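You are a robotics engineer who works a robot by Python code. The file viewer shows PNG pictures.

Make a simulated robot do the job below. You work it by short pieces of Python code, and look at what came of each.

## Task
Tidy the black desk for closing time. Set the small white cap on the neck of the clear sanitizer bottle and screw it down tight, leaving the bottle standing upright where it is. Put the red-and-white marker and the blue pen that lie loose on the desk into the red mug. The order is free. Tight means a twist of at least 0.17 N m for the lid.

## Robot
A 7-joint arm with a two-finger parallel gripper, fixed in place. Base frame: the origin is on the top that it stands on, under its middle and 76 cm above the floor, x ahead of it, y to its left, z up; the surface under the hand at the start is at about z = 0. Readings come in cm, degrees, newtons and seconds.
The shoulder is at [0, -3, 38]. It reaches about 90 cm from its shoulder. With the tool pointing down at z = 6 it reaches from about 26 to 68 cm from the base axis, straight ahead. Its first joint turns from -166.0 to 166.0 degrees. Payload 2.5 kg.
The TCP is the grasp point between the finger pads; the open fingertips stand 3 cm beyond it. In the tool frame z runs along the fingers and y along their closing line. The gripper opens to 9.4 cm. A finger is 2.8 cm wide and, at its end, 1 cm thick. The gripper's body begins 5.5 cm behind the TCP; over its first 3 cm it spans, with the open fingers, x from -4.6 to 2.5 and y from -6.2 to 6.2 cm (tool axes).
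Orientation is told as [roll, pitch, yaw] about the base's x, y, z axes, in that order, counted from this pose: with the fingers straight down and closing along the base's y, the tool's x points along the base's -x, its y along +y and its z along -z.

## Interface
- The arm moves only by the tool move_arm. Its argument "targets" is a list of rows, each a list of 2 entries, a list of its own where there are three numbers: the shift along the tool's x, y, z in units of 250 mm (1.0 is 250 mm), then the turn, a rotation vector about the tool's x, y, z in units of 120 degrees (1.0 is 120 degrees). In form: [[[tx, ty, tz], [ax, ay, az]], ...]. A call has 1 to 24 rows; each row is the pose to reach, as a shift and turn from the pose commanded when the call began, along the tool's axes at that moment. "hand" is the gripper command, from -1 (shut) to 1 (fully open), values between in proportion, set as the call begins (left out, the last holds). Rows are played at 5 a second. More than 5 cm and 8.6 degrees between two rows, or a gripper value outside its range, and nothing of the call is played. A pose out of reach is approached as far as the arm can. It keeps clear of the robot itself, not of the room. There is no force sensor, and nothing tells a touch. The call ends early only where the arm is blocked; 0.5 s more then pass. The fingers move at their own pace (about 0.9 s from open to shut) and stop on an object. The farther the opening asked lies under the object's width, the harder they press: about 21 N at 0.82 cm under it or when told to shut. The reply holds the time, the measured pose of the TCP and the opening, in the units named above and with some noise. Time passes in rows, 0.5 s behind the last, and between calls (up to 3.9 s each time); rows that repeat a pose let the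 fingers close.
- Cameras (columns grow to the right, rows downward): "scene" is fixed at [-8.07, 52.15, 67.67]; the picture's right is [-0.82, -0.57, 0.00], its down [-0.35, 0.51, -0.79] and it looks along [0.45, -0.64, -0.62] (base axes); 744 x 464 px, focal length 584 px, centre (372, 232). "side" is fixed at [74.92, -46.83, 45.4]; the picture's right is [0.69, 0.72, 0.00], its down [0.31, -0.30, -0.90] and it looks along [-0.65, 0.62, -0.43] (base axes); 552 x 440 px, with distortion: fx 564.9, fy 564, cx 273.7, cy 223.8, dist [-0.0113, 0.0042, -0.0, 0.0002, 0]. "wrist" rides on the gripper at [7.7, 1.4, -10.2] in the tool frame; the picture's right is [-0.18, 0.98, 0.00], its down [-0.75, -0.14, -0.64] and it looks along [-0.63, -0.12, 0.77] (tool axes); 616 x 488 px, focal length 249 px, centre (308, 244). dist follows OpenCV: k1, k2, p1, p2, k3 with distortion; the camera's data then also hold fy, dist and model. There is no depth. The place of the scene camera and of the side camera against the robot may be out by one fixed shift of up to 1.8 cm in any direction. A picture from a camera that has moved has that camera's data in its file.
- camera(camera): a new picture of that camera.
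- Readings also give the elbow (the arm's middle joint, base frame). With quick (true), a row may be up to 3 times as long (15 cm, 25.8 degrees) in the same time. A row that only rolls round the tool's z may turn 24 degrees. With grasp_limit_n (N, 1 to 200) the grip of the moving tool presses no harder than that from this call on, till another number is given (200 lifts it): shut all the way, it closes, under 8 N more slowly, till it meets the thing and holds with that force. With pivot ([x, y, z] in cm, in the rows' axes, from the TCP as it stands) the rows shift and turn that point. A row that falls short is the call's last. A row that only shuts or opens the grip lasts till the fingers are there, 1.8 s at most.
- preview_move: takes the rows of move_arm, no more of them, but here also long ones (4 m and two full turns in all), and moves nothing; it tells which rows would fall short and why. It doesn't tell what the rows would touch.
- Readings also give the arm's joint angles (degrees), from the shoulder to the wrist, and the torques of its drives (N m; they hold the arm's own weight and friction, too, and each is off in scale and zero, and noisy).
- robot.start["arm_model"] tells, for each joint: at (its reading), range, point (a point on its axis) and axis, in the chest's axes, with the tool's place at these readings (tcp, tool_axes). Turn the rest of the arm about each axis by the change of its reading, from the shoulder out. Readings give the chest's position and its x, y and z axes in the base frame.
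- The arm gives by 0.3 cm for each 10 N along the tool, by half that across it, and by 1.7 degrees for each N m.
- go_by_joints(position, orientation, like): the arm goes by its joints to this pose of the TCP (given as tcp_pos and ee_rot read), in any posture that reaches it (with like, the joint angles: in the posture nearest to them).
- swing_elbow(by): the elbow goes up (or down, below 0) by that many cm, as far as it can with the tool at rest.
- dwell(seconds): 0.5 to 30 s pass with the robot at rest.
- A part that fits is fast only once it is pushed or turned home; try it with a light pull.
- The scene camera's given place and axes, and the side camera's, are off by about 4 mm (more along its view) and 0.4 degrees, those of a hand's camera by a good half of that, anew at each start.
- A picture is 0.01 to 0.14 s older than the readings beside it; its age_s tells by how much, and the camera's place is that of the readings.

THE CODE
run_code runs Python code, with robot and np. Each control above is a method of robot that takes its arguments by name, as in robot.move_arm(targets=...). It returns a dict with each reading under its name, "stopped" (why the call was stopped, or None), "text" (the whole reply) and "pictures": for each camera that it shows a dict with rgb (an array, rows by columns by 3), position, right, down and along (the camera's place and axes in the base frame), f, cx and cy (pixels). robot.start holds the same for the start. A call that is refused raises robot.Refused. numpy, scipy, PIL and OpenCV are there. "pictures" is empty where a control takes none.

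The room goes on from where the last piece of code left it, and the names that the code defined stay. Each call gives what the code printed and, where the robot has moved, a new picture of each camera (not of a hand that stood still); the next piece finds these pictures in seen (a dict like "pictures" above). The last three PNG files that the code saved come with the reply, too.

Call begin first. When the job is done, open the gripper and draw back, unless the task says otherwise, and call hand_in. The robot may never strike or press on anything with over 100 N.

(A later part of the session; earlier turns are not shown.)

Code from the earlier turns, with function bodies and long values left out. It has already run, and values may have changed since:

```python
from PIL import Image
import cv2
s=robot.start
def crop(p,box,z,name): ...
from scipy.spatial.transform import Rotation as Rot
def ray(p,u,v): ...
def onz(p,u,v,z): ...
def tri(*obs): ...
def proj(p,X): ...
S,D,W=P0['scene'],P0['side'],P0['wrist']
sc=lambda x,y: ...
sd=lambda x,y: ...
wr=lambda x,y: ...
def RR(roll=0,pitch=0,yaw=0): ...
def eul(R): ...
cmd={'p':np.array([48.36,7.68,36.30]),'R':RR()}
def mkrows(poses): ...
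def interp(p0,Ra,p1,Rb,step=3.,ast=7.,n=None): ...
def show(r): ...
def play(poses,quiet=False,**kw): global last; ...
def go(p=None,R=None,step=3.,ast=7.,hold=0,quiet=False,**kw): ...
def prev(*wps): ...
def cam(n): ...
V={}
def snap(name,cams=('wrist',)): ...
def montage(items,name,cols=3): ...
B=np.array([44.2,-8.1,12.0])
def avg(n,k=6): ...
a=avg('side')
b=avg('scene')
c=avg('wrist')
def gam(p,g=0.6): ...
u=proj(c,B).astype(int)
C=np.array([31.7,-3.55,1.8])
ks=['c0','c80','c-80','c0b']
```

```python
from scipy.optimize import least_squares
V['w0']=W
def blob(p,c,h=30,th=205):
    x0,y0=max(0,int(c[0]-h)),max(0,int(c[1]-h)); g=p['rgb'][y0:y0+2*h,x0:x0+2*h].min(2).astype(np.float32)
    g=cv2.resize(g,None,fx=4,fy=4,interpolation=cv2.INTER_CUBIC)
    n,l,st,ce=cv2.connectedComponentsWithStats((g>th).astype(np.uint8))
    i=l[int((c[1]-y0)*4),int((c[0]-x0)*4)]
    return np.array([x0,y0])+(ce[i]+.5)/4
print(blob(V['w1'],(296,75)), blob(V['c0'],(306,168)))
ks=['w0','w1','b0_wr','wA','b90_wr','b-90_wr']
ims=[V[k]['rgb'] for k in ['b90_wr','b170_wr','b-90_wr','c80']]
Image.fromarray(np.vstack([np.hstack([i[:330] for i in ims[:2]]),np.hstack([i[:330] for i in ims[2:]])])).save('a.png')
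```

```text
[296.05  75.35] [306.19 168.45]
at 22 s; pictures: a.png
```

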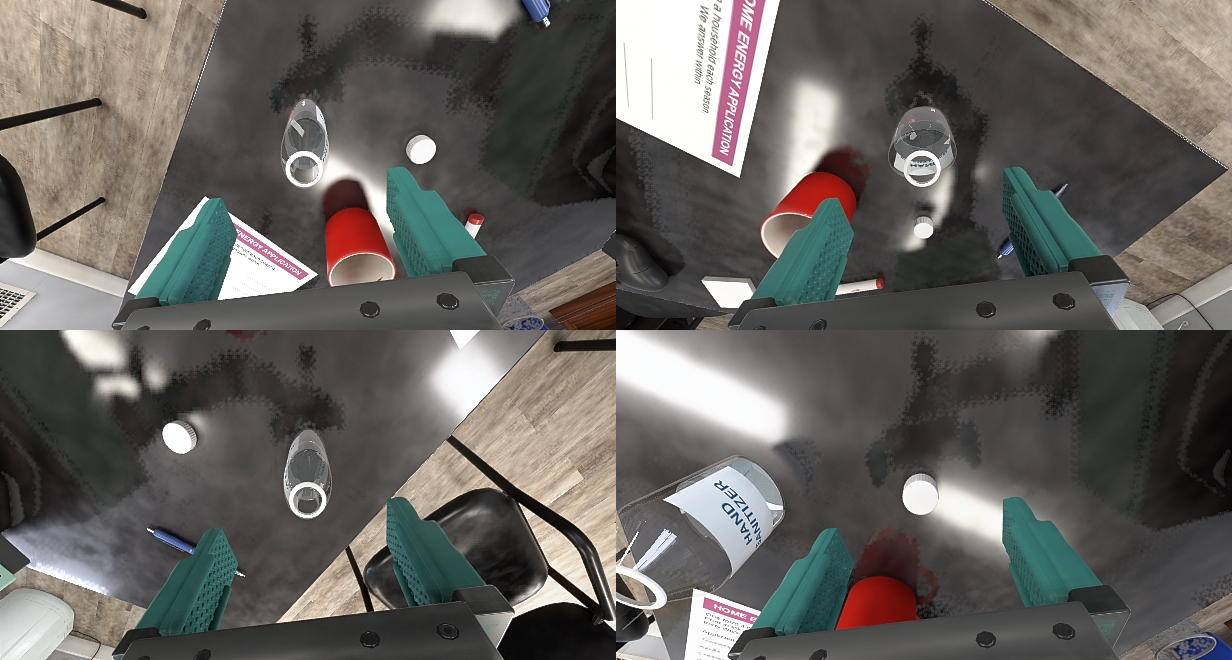

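```python
def corner(p,u,v):
    g=cv2.cvtColor(p['rgb'],cv2.COLOR_RGB2GRAY).astype(np.float32)
    c=cv2.cornerSubPix(g,np.array([[[u,v]]],np.float32),(4,4),(-1,-1),(3,50,0.01))[0,0]
    return c+.5
obs=[]
for k,uv in {'b0_wr':(306.6,171.8),'b90_wr':(304.4,169.2),'b170_wr':(306.6,168.6),'b-90_wr':(307.8,170.2),'wA':(279+457/8,119+737/8),'w0':(130+184/4,421/4)}.items(): obs.append(('ring',k,np.array(uv)))
for k,uv in {'c0':(306.3,168.4),'c80':(304.7,167.7),'c-80':(307.6,165.7),'c0b':(306.3,167.7),'w1':(296.05,75.35)}.items(): obs.append(('cap',k,np.array(uv)))
for k,uv in {'w0':(357,74),'w1':(444,164),'b0_wr':(531,114),'b90_wr':(317,274),'b170_wr':(124,177)}.items(): obs.append(('pa',k,corner(V[k],*uv)))
for k,uv in {'w0':(269,169),'w1':(336,243),'b0_wr':(367,226),'b90_wr':(206,197),'wA':(380,243)}.items(): obs.append(('pb',k,corner(V[k],*uv)))
names=['ring','cap','pa','pb']
def fixw(p,m):
    A=np.array([p['right'],p['down'],p['along']]).T
    q=dict(p); q['position']=p['position']+A@m[:3]; A2=A@Rot.from_rotvec(np.radians(m[3:6])).as_matrix()
    q['right'],q['down'],q['along']=A2.T; return q
def res(x):
    r=list(x[:3]/0.2)+list(x[3:6]/0.25)
    for n,k,uv in obs:
        i=names.index(n); r+=list((proj(fixw(V[k],x[:6]),x[6+3*i:9+3*i])-uv)/0.8)
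    return np.array(r)
x0=np.r_[np.zeros(6),B,C,[47,14,0],[56,-3,0]]
f=least_squares(res,x0,loss='soft_l1');M=f.x[:6]
print('mount',M)
cov=np.linalg.inv(f.jac.T@f.jac); sg=np.sqrt(np.diag(cov))
for i,n in enumerate(names): print(n,f.x[6+3*i:9+3*i],sg[6+3*i:9+3*i])
for (n,k,uv),e in zip(obs,res(f.x)[6:].reshape(-1,2)): print(n,k,uv,e*.8)
```

```text
mount [ 0.17 -0.02 -0.02 -0.16 -0.06 -0.38]
ring [44.43 -8.23 11.88] [0.04 0.05 0.25]
cap [31.87 -3.68  1.7 ] [0.04 0.04 0.27]
pa [46.69 15.6   0.55] [0.11 0.14 0.28]
pb [59.15 -2.03  0.56] [0.15 0.11 0.32]
ring b0_wr [306.6 171.8] [-0.84  1.94]
ring b90_wr [304.4 169.2] [ 1.05 -1.04]
ring b170_wr [306.6 168.6] [-2.39 -0.23]
ring b-90_wr [307.8 170.2] [-0.34  0.53]
ring wA [336.12 211.12] [ 1.05 -0.1 ]
ring w0 [176.   105.25] [ 0.8  -0.14]
cap c0 [306.3 168.4] [ 0.45 -1.1 ]
cap c80 [304.7 167.7] [ 0.35 -0.03]
cap c-80 [307.6 165.7] [0.4  0.25]
cap c0b [306.3 167.7] [-0.15  0.47]
cap w1 [296.05  75.35] [-0.16  0.21]
pa w0 [356.8   73.98] [-0.    0.34]
pa w1 [444.5 164.5] [-0.33  0.16]
pa b0_wr [534.22 112.02] [-0.58 -2.47]
pa b90_wr [317.99 274.4 ] [0.5  0.39]
pa b170_wr [123.39 177.97] [-1.74  0.  ]
pb w0 [268.83 170.04] [ 0.04 -0.17]
pb w1 [335.3  244.02] [-0.25 -0.26]
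pb b0_wr [367.6 226.9] [-0.15  0.78]
pb b90_wr [205.81 196.32] [ 0.07 -0.43]
pb wA [378.95 244.31] [ 1.45 -0.04]
at 22 s; pictures: none, as the robot has not moved
```

```python
def res2(x): return np.r_[res(x),(x[14]-0.05)/0.05,(x[17]-0.05)/0.05]
f2=least_squares(res2,f.x,loss='soft_l1');print(f2.x[:6],f2.x[6:].reshape(-1,3),f2.cost,f.cost)
def H(w): return float(np.clip(2*w/9.4-1,-1,1))
def rd(k=8):
    rs=[robot.camera(camera='side') for _ in range(1)]
    return rs[0]
print({k:v for k,v in rd().items() if k!='pictures'})
go([31.85,-3.68,6],RR(),hand=H(5.0),hold=3)
go([31.85,-3.68,4.2],RR(),step=1,hold=2)
V['g1w']=avg('wrist',6);V['g1d']=avg('side',3);V['g1s']=avg('scene',3)
crop(gam(V['g1d']),(240,260,340,360),8,'a.png');crop(gam(V['g1w'],.8),(220,130,400,280),5,'b.png');crop(gam(V['g1s']),(325,240,410,320),8,'c.png')
```

```text
[ 0.15 -0.22  0.23 -0.09  0.   -0.41] [[44.43 -8.23 11.52]
 [31.86 -3.68  1.34]
 [46.67 15.69  0.06]
 [59.22 -1.99  0.05]] 17.198060714857117 15.701329828706845
{'stopped': None, 'text': 'taken', 'taken': ''}
t 22.6 tcp [31.76, -3.57, 5.96] rot [0.0, -0.3, 0.2] w 4.99 | cmd [31.85 -3.68  6.  ] [0. 0. 0.] stopped None
   q [1.3, 49.2, 0.1, 134.4, 0.8, -3.8, -2.1] tau [-0.04, -15.02, 0.94, 0.17, -0.1, -0.14, -0.02]
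t 23.6 tcp [31.94, -3.75, 4.15] rot [0.0, -0.3, 0.2] w 4.99 | cmd [31.85 -3.68  4.2 ] [0. 0. 0.] stopped None
   q [1.4, 52.5, 0.2, 133.2, 0.8, -5.9, -2.1] tau [-0.2, -15.38, 0.82, 0.65, -0.12, -0.11, -0.03]
at 24 s; pictures: scene, wrist, side, a.png, b.png, c.png
```

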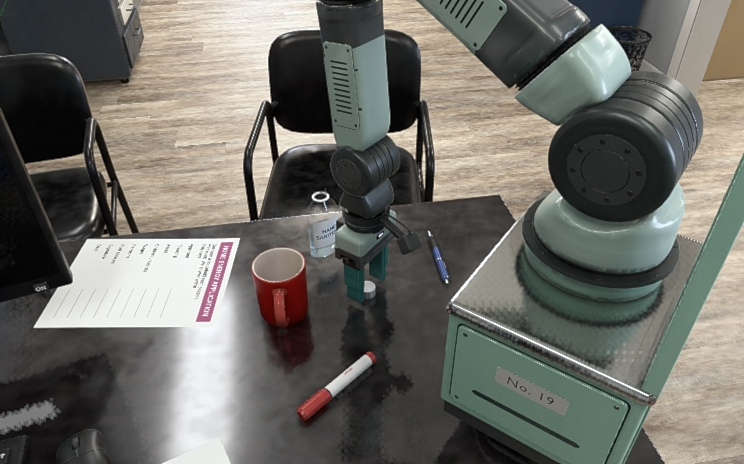

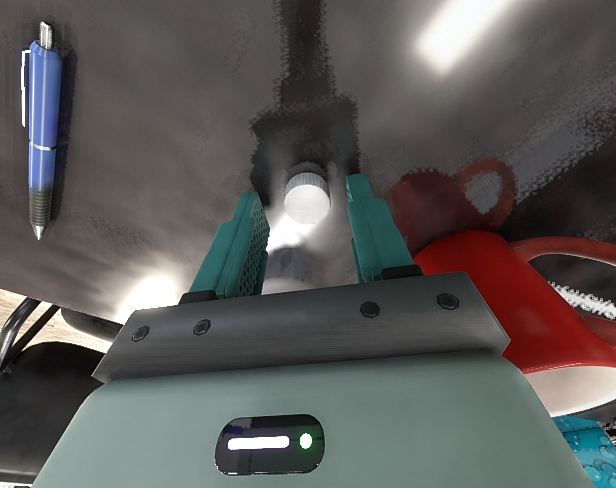

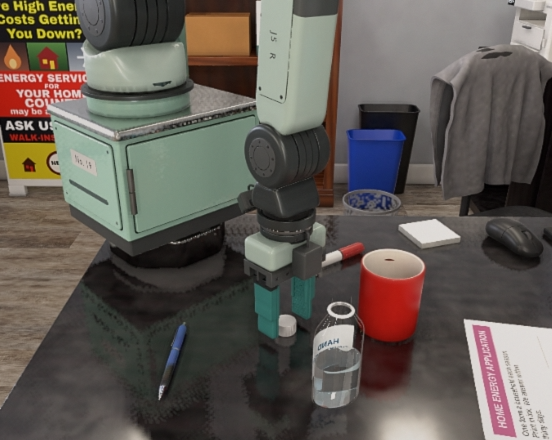

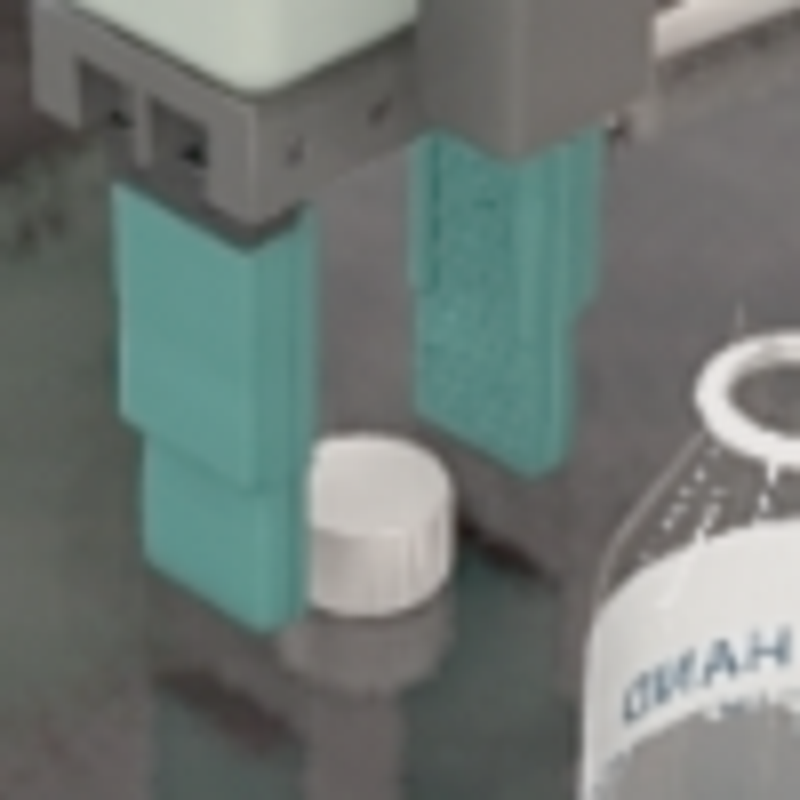

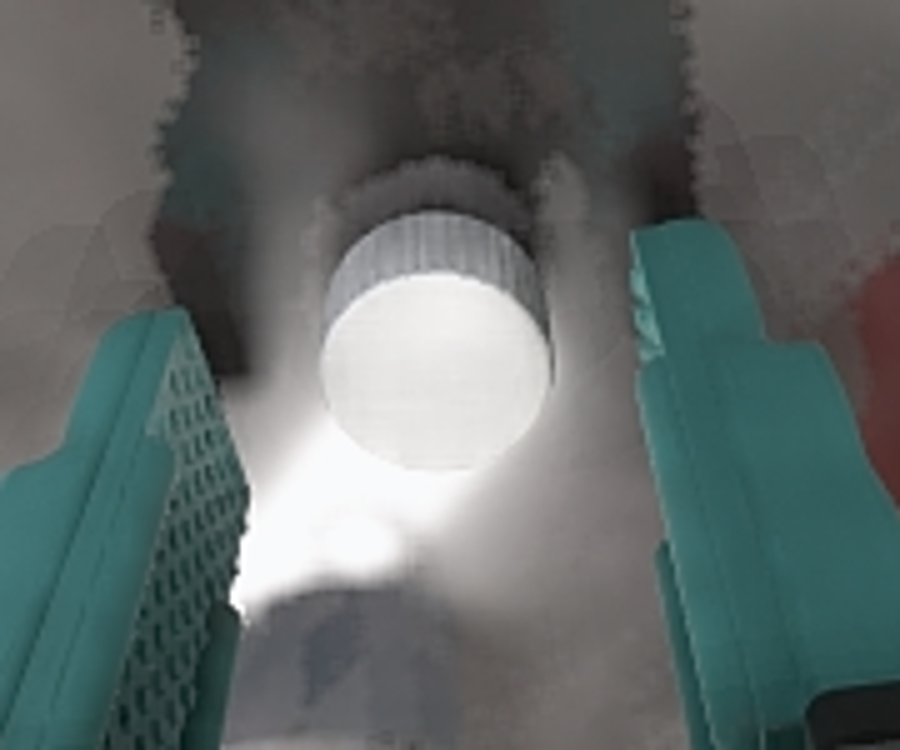

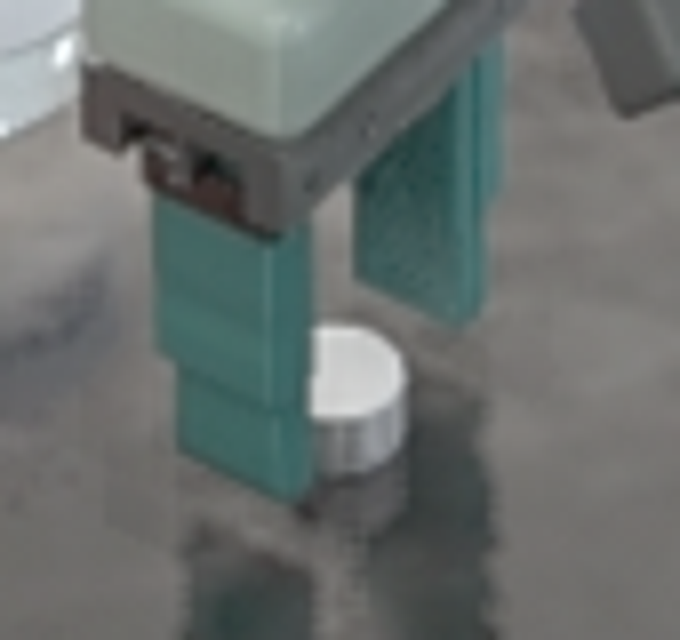

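```python
go([31.85,-3.68,3.35],RR(),step=0.5,hold=2)
V['g2w']=avg('wrist',6)
go(hand=H(2.0),grasp_limit_n=8,hold=7)
V['g3w']=avg('wrist',6)
go(hand=H(4.6),grasp_limit_n=200,hold=4)
go(None,RR(0,0,90),ast=10,hold=3)
V['g4w']=avg('wrist',6)
go(hand=-1,hold=6)
V['g5w']=avg('wrist',6)
montage([(gam(V[k],1.0),(307,205),50,5) for k in ['g2w','g3w','g4w','g5w']],'a.png',2)
crop(gam(avg('side',3)),(240,260,340,360),8,'b.png')
```

```text
t 24.5 tcp [31.79, -3.68, 3.38] rot [0.0, -0.2, 0.2] w 4.99 | cmd [31.85 -3.68  3.35] [0. 0. 0.] stopped None
   q [1.4, 54.0, 0.2, 132.5, 0.8, -6.7, -2.1] tau [-0.45, -16.18, 0.92, 0.82, -0.09, -0.04, -0.03]
t 27.5 tcp [31.79, -3.68, 3.38] rot [0.0, -0.2, 0.2] w 2.7 | cmd [31.85 -3.68  3.35] [0. 0. 0.] stopped None
   q [1.4, 54.0, 0.2, 132.5, 0.8, -6.8, -2.1] tau [-0.23, -15.83, 0.9, 0.78, -0.08, -0.06, -0.02]
t 28.9 tcp [31.79, -3.68, 3.38] rot [0.0, -0.2, 0.2] w 4.59 | cmd [31.85 -3.68  3.35] [0. 0. 0.] stopped None
   q [1.4, 54.0, 0.2, 132.5, 0.8, -6.8, -2.1] tau [-0.13, -15.88, 0.84, 0.88, -0.1, -0.07, -0.04]
t 31.4 tcp [31.76, -3.68, 3.37] rot [-0.1, -0.2, 89.9] w 4.59 | cmd [31.85 -3.68  3.35] [ 0.  0. 90.] stopped None
   q [-5.7, 54.4, -7.4, 132.5, -42.8, -9.2, -46.0] tau [-0.23, -15.67, 0.01, 0.65, 0.01, -0.03, 0.05]
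t 33.4 tcp [31.76, -3.7, 3.41] rot [-0.1, -0.2, 89.9] w 2.67 | cmd [31.85 -3.68  3.35] [ 0.  0. 90.] stopped None
   q [-5.6, 54.2, -7.4, 132.6, -42.8, -9.0, -46.0] tau [-0.26, -15.83, 0.22, 0.83, -0.09, -0.07, -0.06]
crop origin 257 155 zoom 5
crop origin 257 155 zoom 5
crop origin 257 155 zoom 5
crop origin 257 155 zoom 5
at 33 s; pictures: scene, wrist, side, a.png, b.png
```

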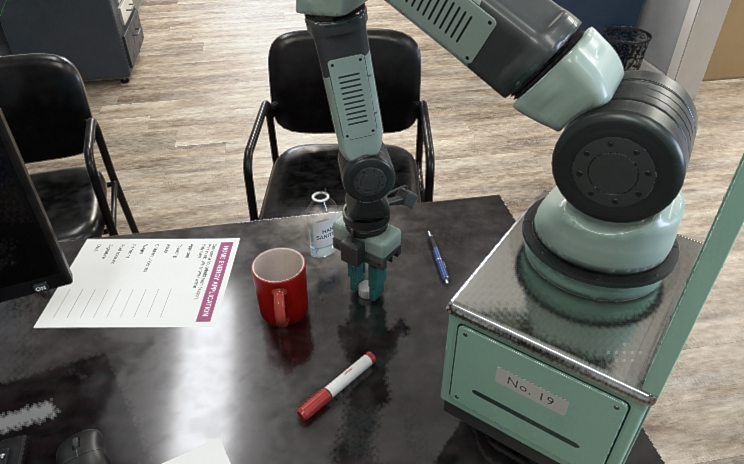

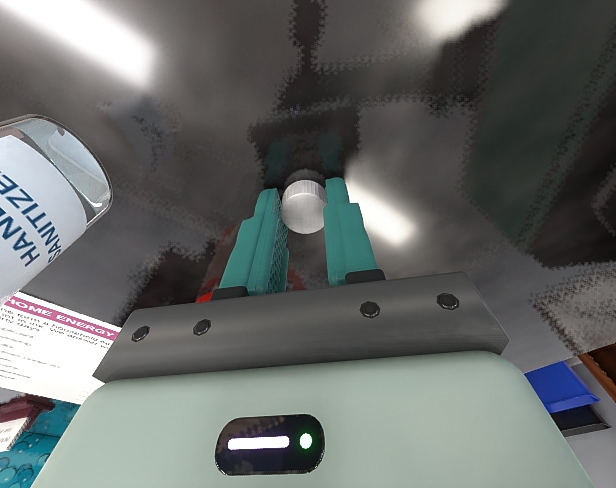

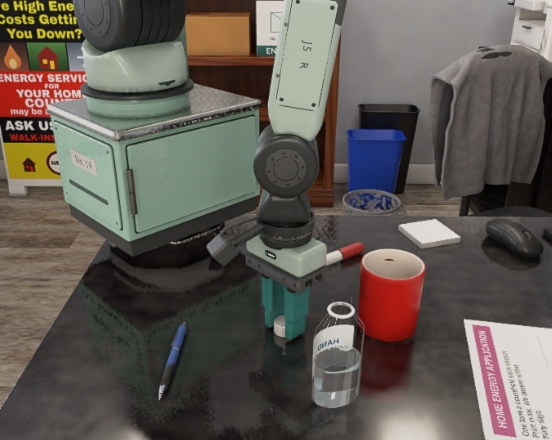

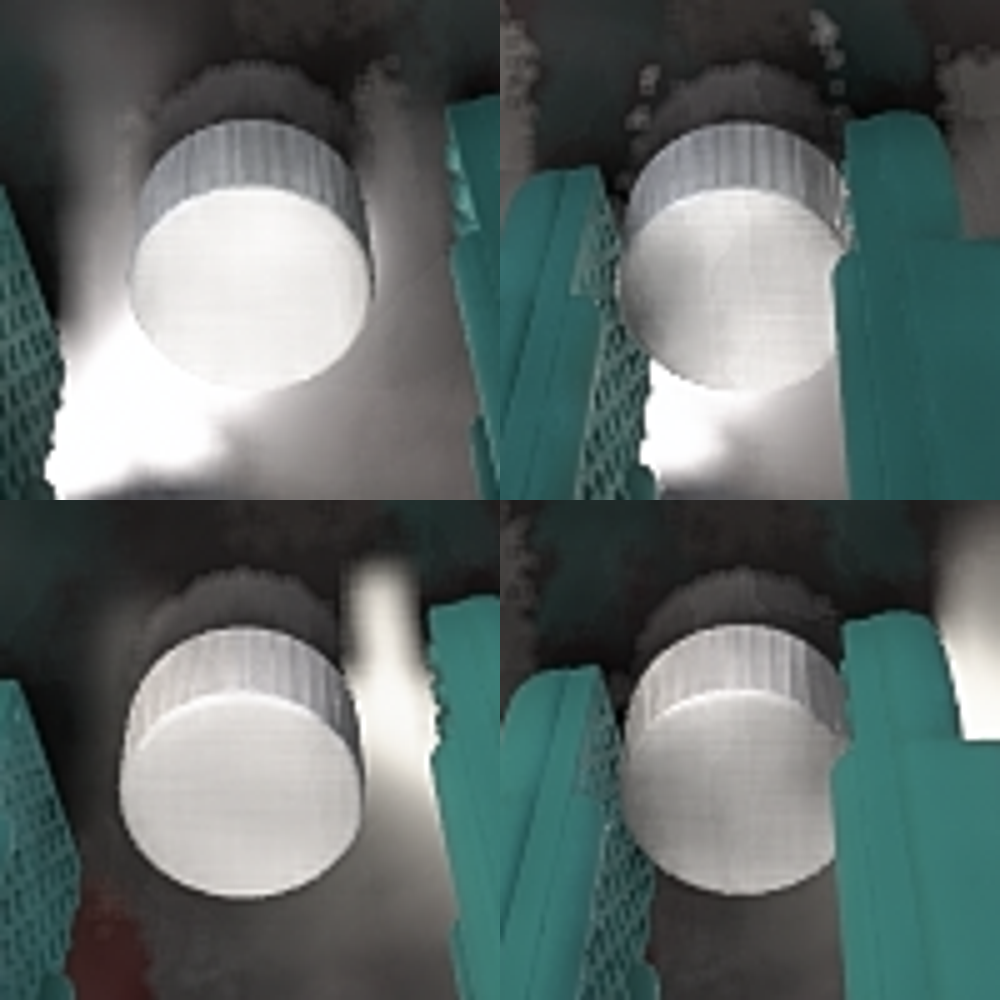

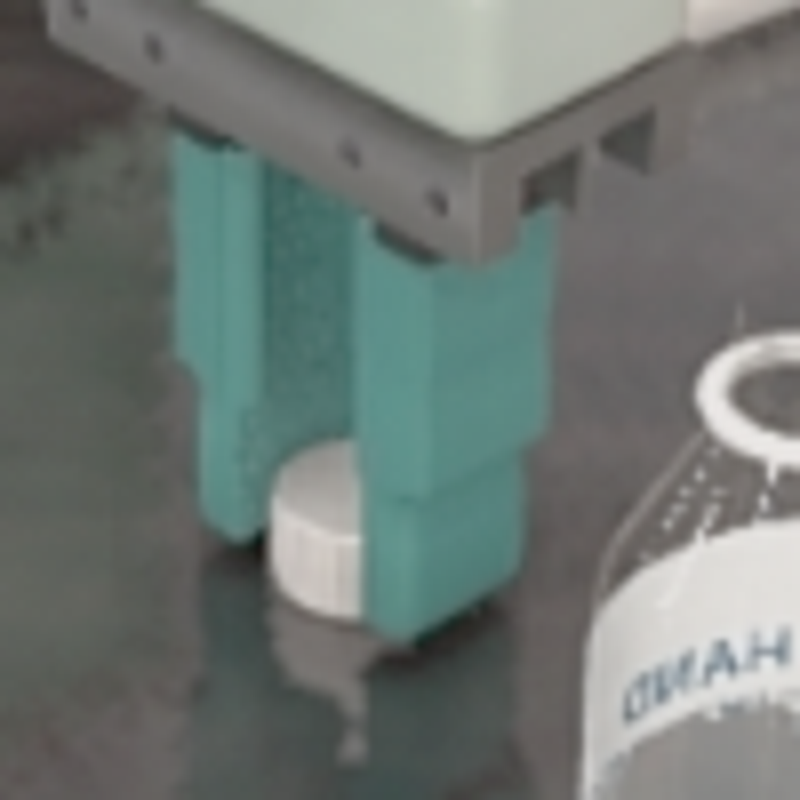

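```python
go([31.85,-3.68,7],None,step=1.5)
go([33,-4,20],None)
go([44.4,-8.2,20],RR(0,0,90),hold=1)
go([44.4,-8.2,20],RR(0,0,140),ast=15,hold=1)
go([44.4,-8.2,18.2],None,step=1,hold=3)
def three(name,k=6):
    V[name+'w']=avg('wrist',k);V[name+'d']=avg('side',3);V[name+'s']=avg('scene',3)
    w=V[name+'w']
    crop(gam(V[name+'d'],.75),(295,245,385,345),10,'a.png');crop(gam(w,1),(255,130,355,245),8,'b.png');crop(gam(V[name+'s'],.75),(285,150,355,225),12,'c.png')
three('h1')
```

```text
t 34.4 tcp [31.87, -3.82, 7.01] rot [-0.1, -0.1, 89.9] w 2.67 | cmd [31.85 -3.68  7.  ] [ 0.  0. 90.] stopped None
   q [-1.5, 47.3, -3.2, 135.1, -44.9, -3.5, -45.6] tau [0.29, -14.59, 0.72, 0.19, -0.14, -0.01, -0.07]
t 35.9 tcp [32.91, -4.0, 19.9] rot [-0.1, -0.2, 89.9] w 2.67 | cmd [33. -4. 20.] [ 0.  0. 90.] stopped None
   q [27.6, 27.5, 29.3, 135.8, -34.1, 23.4, -59.1] tau [-0.62, -11.73, 2.38, -2.77, -0.09, -0.13, 0.01]
t 37.5 tcp [44.42, -8.31, 20.03] rot [-0.1, -0.2, 89.9] w 2.67 | cmd [44.4 -8.2 20. ] [ 0.  0. 90.] stopped None
   q [30.6, 39.0, 30.7, 112.4, -31.9, 37.1, -69.2] tau [0.1, -16.22, 3.68, -3.38, -0.05, -0.16, -0.06]
t 38.8 tcp [44.49, -8.13, 20.03] rot [-0.1, 0.0, 140.4] w 2.67 | cmd [44.4 -8.2 20. ] [  0.   0. 140.] stopped None
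   q [38.6, 43.1, 42.3, 112.1, -43.3, 42.0, -110.3] tau [0.25, -15.37, 5.12, -3.44, -0.16, -0.02, -0.04]
t 39.8 tcp [44.45, -8.31, 18.24] rot [0.0, -0.1, 140.2] w 2.67 | cmd [44.4 -8.2 18.2] [  0.   0. 140.] stopped None
   q [37.2, 45.0, 40.2, 112.3, -45.2, 39.9, -108.6] tau [0.09, -16.65, 4.93, -3.27, -0.04, -0.04, -0.04]
at 40 s; pictures: scene, wrist, side, a.png, b.png, c.png
```

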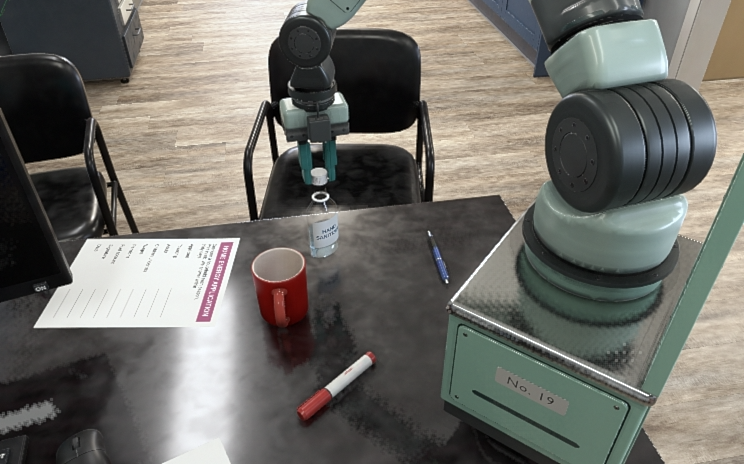

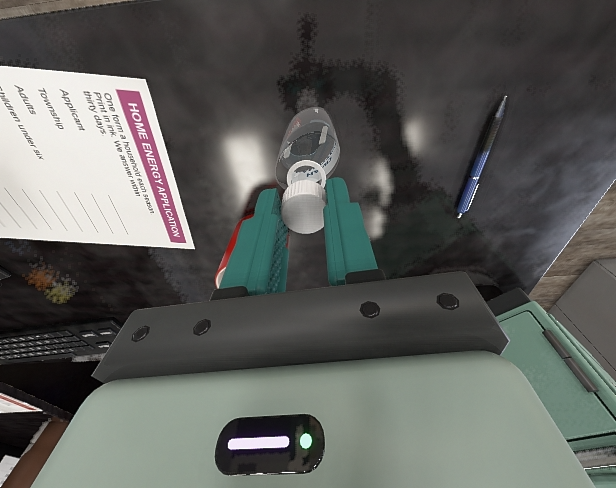

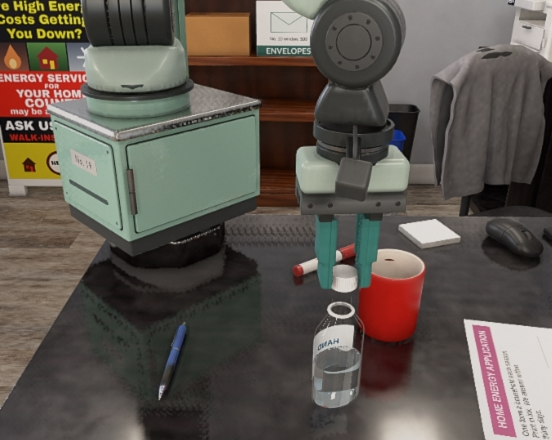

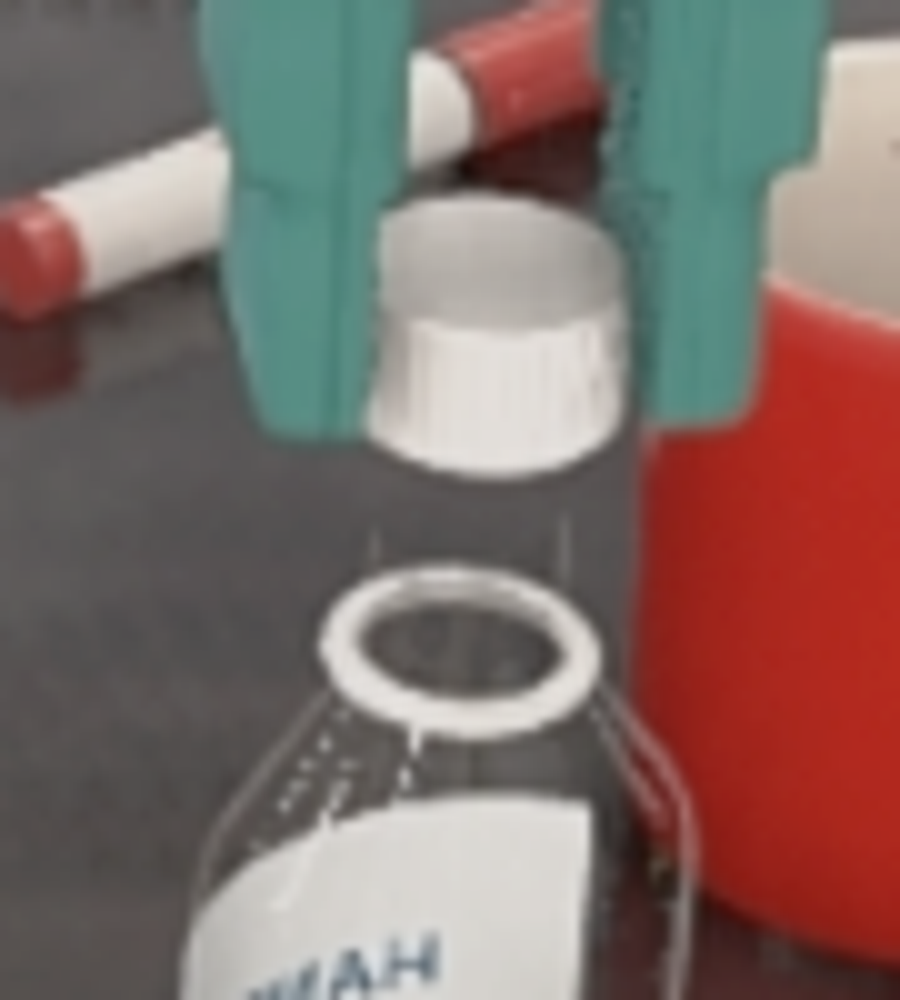

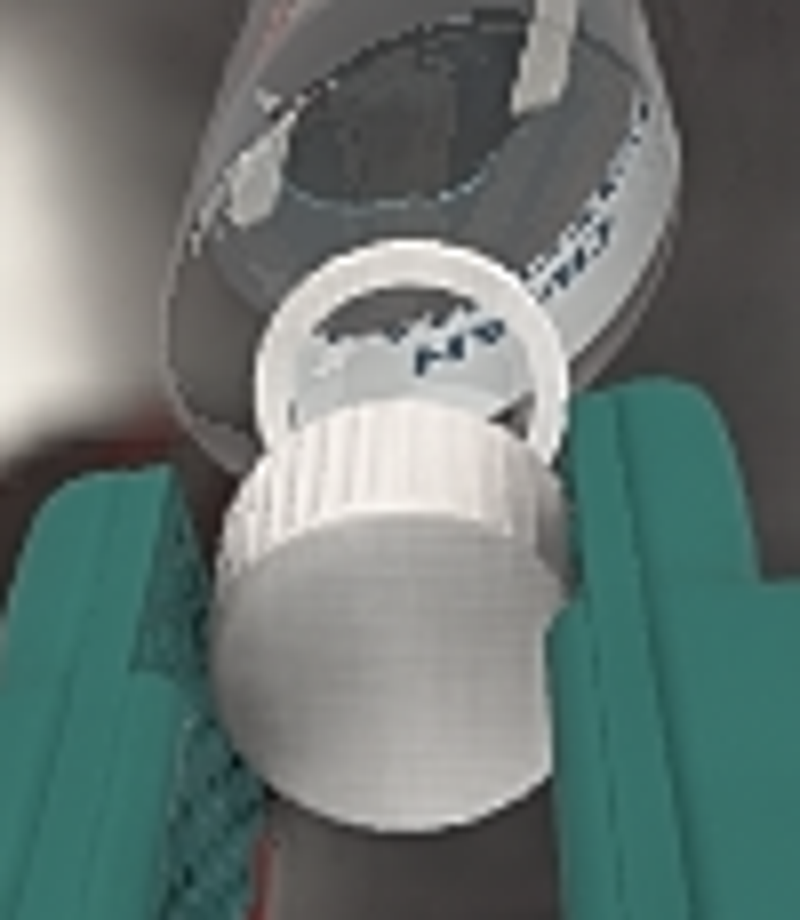

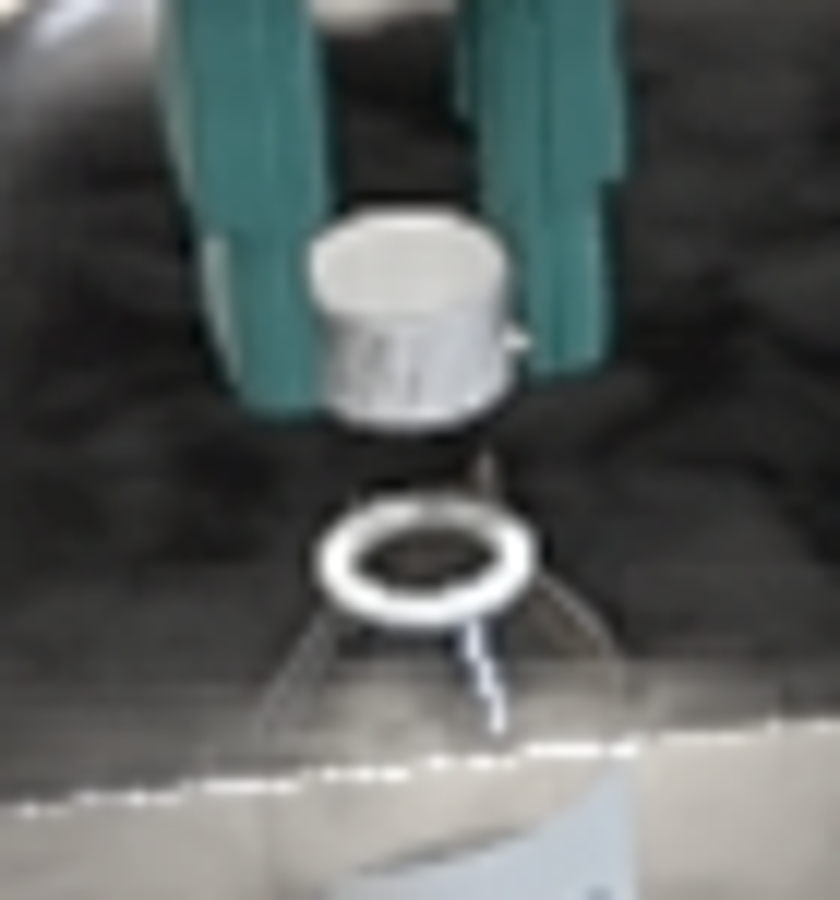

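```python
dd=lambda x,y:(D,295+x/10,245+y/10); ss=lambda x,y:(S,285+x/12,150+y/12)
ct=tri(dd(502,263),ss(408,263)); rg=tri(dd(461,650),ss(427,560)); print('captop',ct,'ring',rg, ct[0]-rg[0])
c0=tri((D,265+165/8,280+326/8),(S,290+615/8,175+891/8)); print('cap on desk',c0)
w=fixw(V['h1w'],f2.x[:6]); w1=fixw(V['h1w'],f.x[:6])
for ww in (w,w1):
    Rw=cmd['R']
    for z in (16.3,16.5): print('cap',onz(ww,255+402/8,130+670/8,z))
    for z in (11.5,11.7,11.9): print('ring',onz(ww,255+413/8,130+390/8,z))
```

```text
captop (array([44.83, -8.36, 17.02]), [0.11, 0.11]) ring (array([44.66, -8.26, 12.3 ]), [0.03, 0.03]) [ 0.18 -0.09  4.72]
cap on desk (array([32.08, -3.69,  2.29]), [0.05, 0.05])
cap [44.63 -8.36 16.3 ]
cap [44.71 -8.46 16.5 ]
ring [44.49 -8.24 11.5 ]
ring [44.55 -8.32 11.7 ]
ring [44.61 -8.39 11.9 ]
cap [44.49 -8.19 16.3 ]
cap [44.57 -8.29 16.5 ]
ring [44.39 -8.11 11.5 ]
ring [44.45 -8.19 11.7 ]
ring [44.5  -8.26 11.9 ]
at 40 s; pictures: none, as the robot has not moved
```

```python
AM=s['arm_model']
def fk(q):
    T=np.eye(4);axs=[];pts=[]
    for i in range(7):
        a=np.array(AM['axis'][i]);a=a/np.linalg.norm(a);p=np.array(AM['point'][i])
        axs.append(T[:3,:3]@a);pts.append(T[:3,:3]@p+T[:3,3])
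        Rj=Rot.from_rotvec(a*np.radians(q[i]-AM['at'][i])).as_matrix();J=np.eye(4);J[:3,:3]=Rj;J[:3,3]=p-Rj@p;T=T@J
    tcp=T[:3,:3]@np.array(AM['tcp'])+T[:3,3]
    Jv=np.array([np.cross(a,(tcp-p)/100) for a,p in zip(axs,pts)]);Jw=np.array(axs)
    return tcp+np.array([0.03,-0.08,37.98]),Jv,Jw
def line(r,tag=''):
    print(tag,'cmdz %.2f yaw %.0f'%(cmd['p'][2],eul(cmd['R'])[2]),'tcp',r['tcp_pos'],'rot',r['ee_rot'],'w',r['width'],'tau',r['joint torques'])
print(fk(last['joint angles'])[1][:,2])
XY=[44.28,-8.14]
for z in (17.5,17.0,16.7,16.45,16.2):
    r=go(XY+[z],None,step=0.3,hold=1,quiet=True);line(r)
three('h2')
```

```text
[-0.   -0.39  0.16 -0.17  0.    0.   -0.  ]
 cmdz 17.50 yaw 140 tcp [44.27, -8.22, 17.47] rot [0.0, -0.1, 140.1] w 2.67 tau [0.22, -15.92, 4.59, -3.32, -0.13, -0.16, -0.08]
 cmdz 17.00 yaw 140 tcp [44.23, -8.05, 17.06] rot [0.0, -0.1, 140.2] w 2.67 tau [-0.43, -16.41, 4.64, -2.71, -0.16, -0.14, 0.01]
 cmdz 16.70 yaw 140 tcp [44.31, -8.32, 16.76] rot [0.0, -0.1, 140.2] w 2.67 tau [-0.57, -15.79, 4.61, -2.84, -0.2, -0.15, 0.02]
 cmdz 16.45 yaw 140 tcp [44.31, -8.19, 16.46] rot [0.0, -0.1, 140.2] w 2.67 tau [-0.26, -16.67, 4.63, -3.14, -0.16, -0.15, 0.0]
 cmdz 16.20 yaw 140 tcp [44.27, -8.27, 16.33] rot [0.0, -0.1, 140.2] w 2.67 tau [-0.51, -16.15, 4.72, -3.2, -0.19, -0.17, 0.03]
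at 43 s; pictures: scene, wrist, side, a.png, b.png, c.png
```

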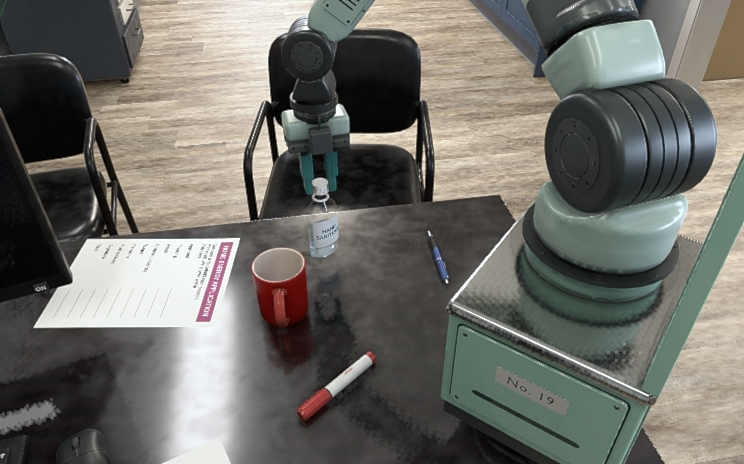

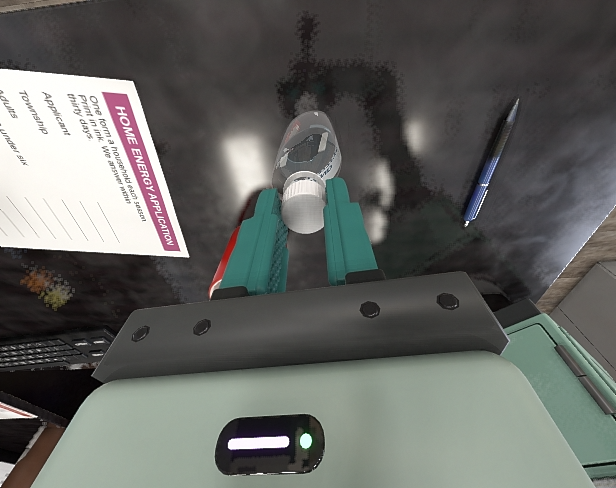

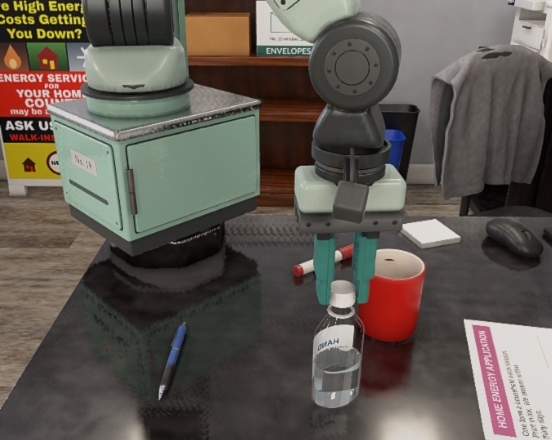

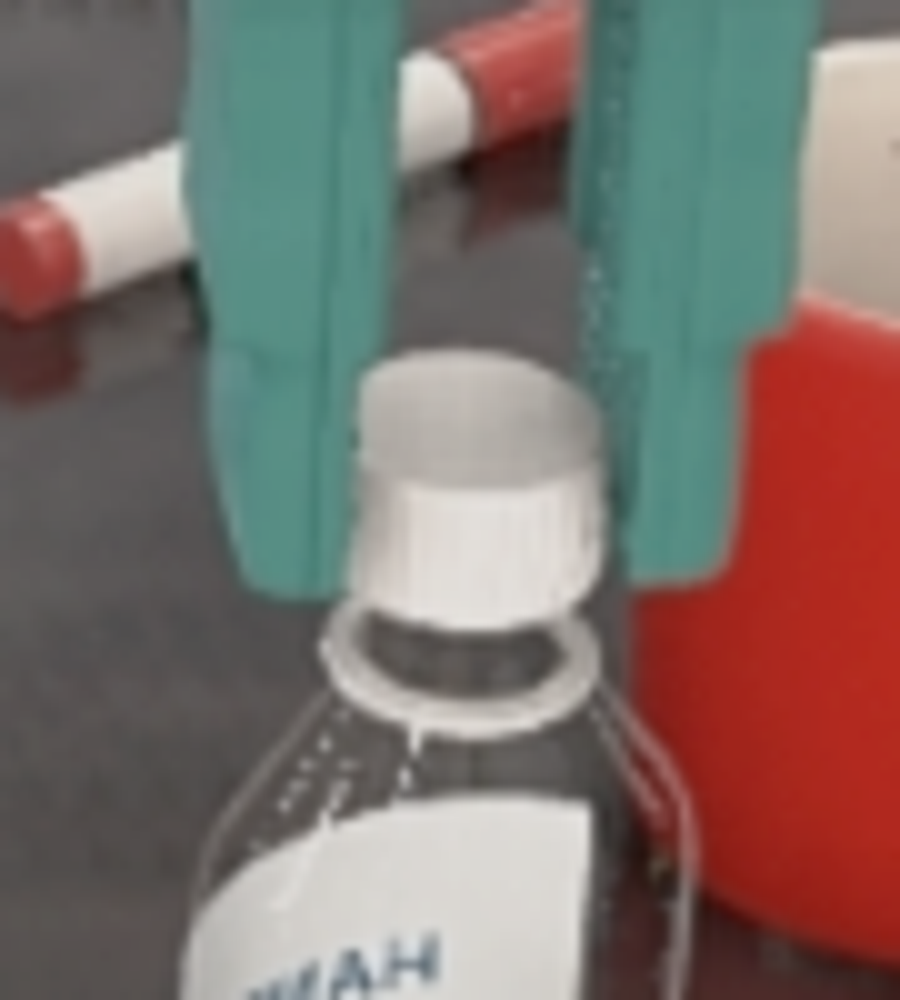

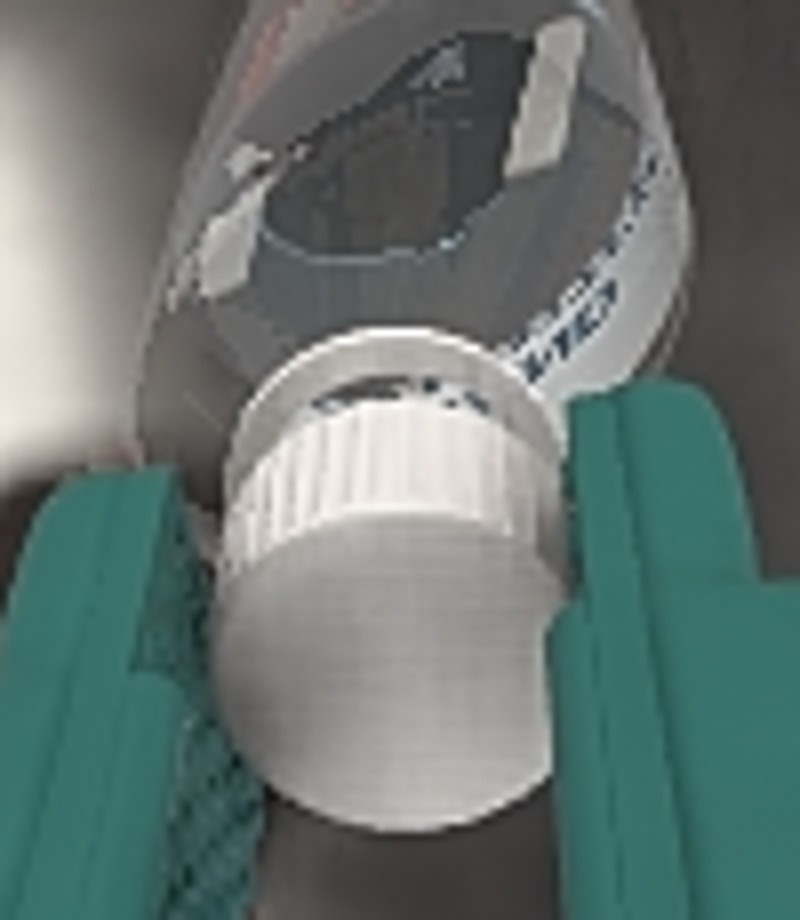

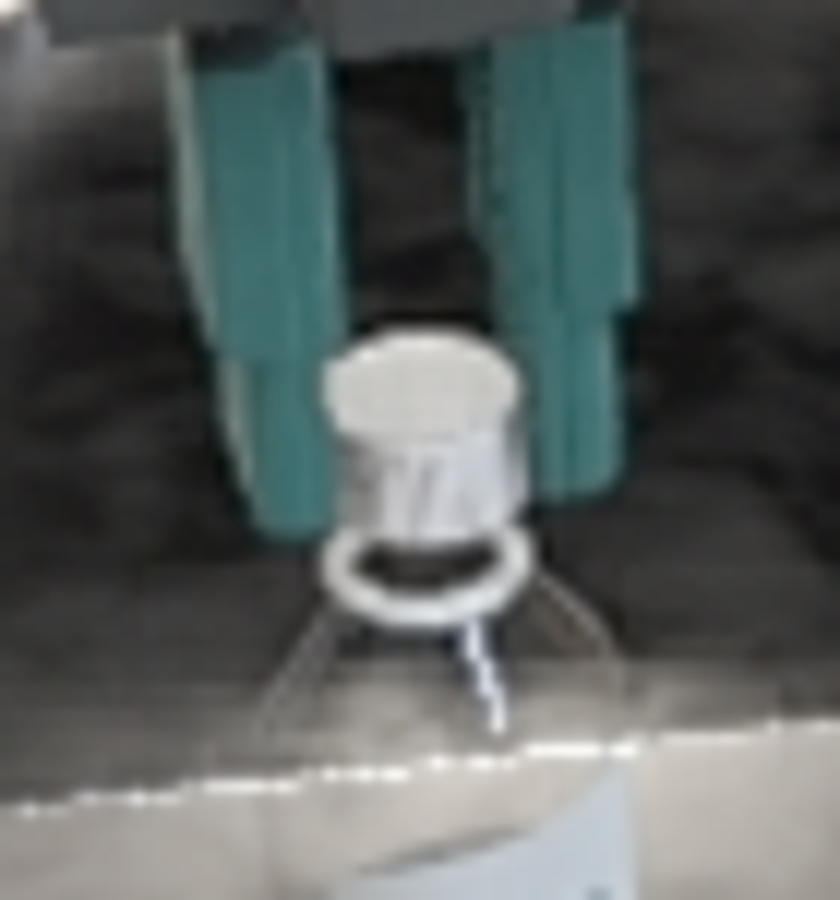

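```python
tau0=np.array([-0.4,-16.2,4.64,-3.0,-0.17,-0.15,0.0])
def Fz(r,t0=None):
    t0=tau0 if t0 is None else t0
    _,Jv,Jw=fk(r['joint angles']); j=Jv[:,2]; d=np.array(r['joint torques'])-t0
    wgt=1/np.array([.4,.4,.2,.25,.07,.07,.05])**2
    return float(-(j*wgt)@d/((j*wgt)@j))
for z in np.arange(16.05,15.0,-0.15):
    r=go(XY+[z],None,hold=1,quiet=True);line(r,'F %.1f'%Fz(r))
    if Fz(r)>4: break
three('h3')
```

```text
F 0.1 cmdz 16.05 yaw 140 tcp [44.35, -8.27, 16.16] rot [0.0, -0.1, 140.2] w 2.67 tau [-0.22, -16.34, 4.42, -3.1, -0.15, -0.12, -0.01]
F 0.2 cmdz 15.90 yaw 140 tcp [44.37, -8.14, 15.85] rot [0.0, -0.1, 140.2] w 2.67 tau [-0.2, -16.46, 4.42, -2.9, -0.15, -0.14, 0.0]
F 0.7 cmdz 15.75 yaw 140 tcp [44.31, -8.22, 15.88] rot [0.0, -0.1, 140.2] w 2.67 tau [-0.22, -15.47, 4.76, -2.97, -0.01, -0.16, -0.07]
F 3.6 cmdz 15.60 yaw 140 tcp [44.31, -8.22, 15.87] rot [0.0, -0.1, 140.2] w 2.67 tau [-0.5, -14.93, 4.0, -2.42, -0.21, -0.38, 0.01]
F 8.3 cmdz 15.45 yaw 140 tcp [44.31, -8.18, 15.87] rot [0.1, 0.0, 140.1] w 2.67 tau [-1.02, -13.03, 3.58, -1.24, -0.1, -0.59, -0.01]
at 46 s; pictures: scene, wrist, side, a.png, b.png, c.png
```

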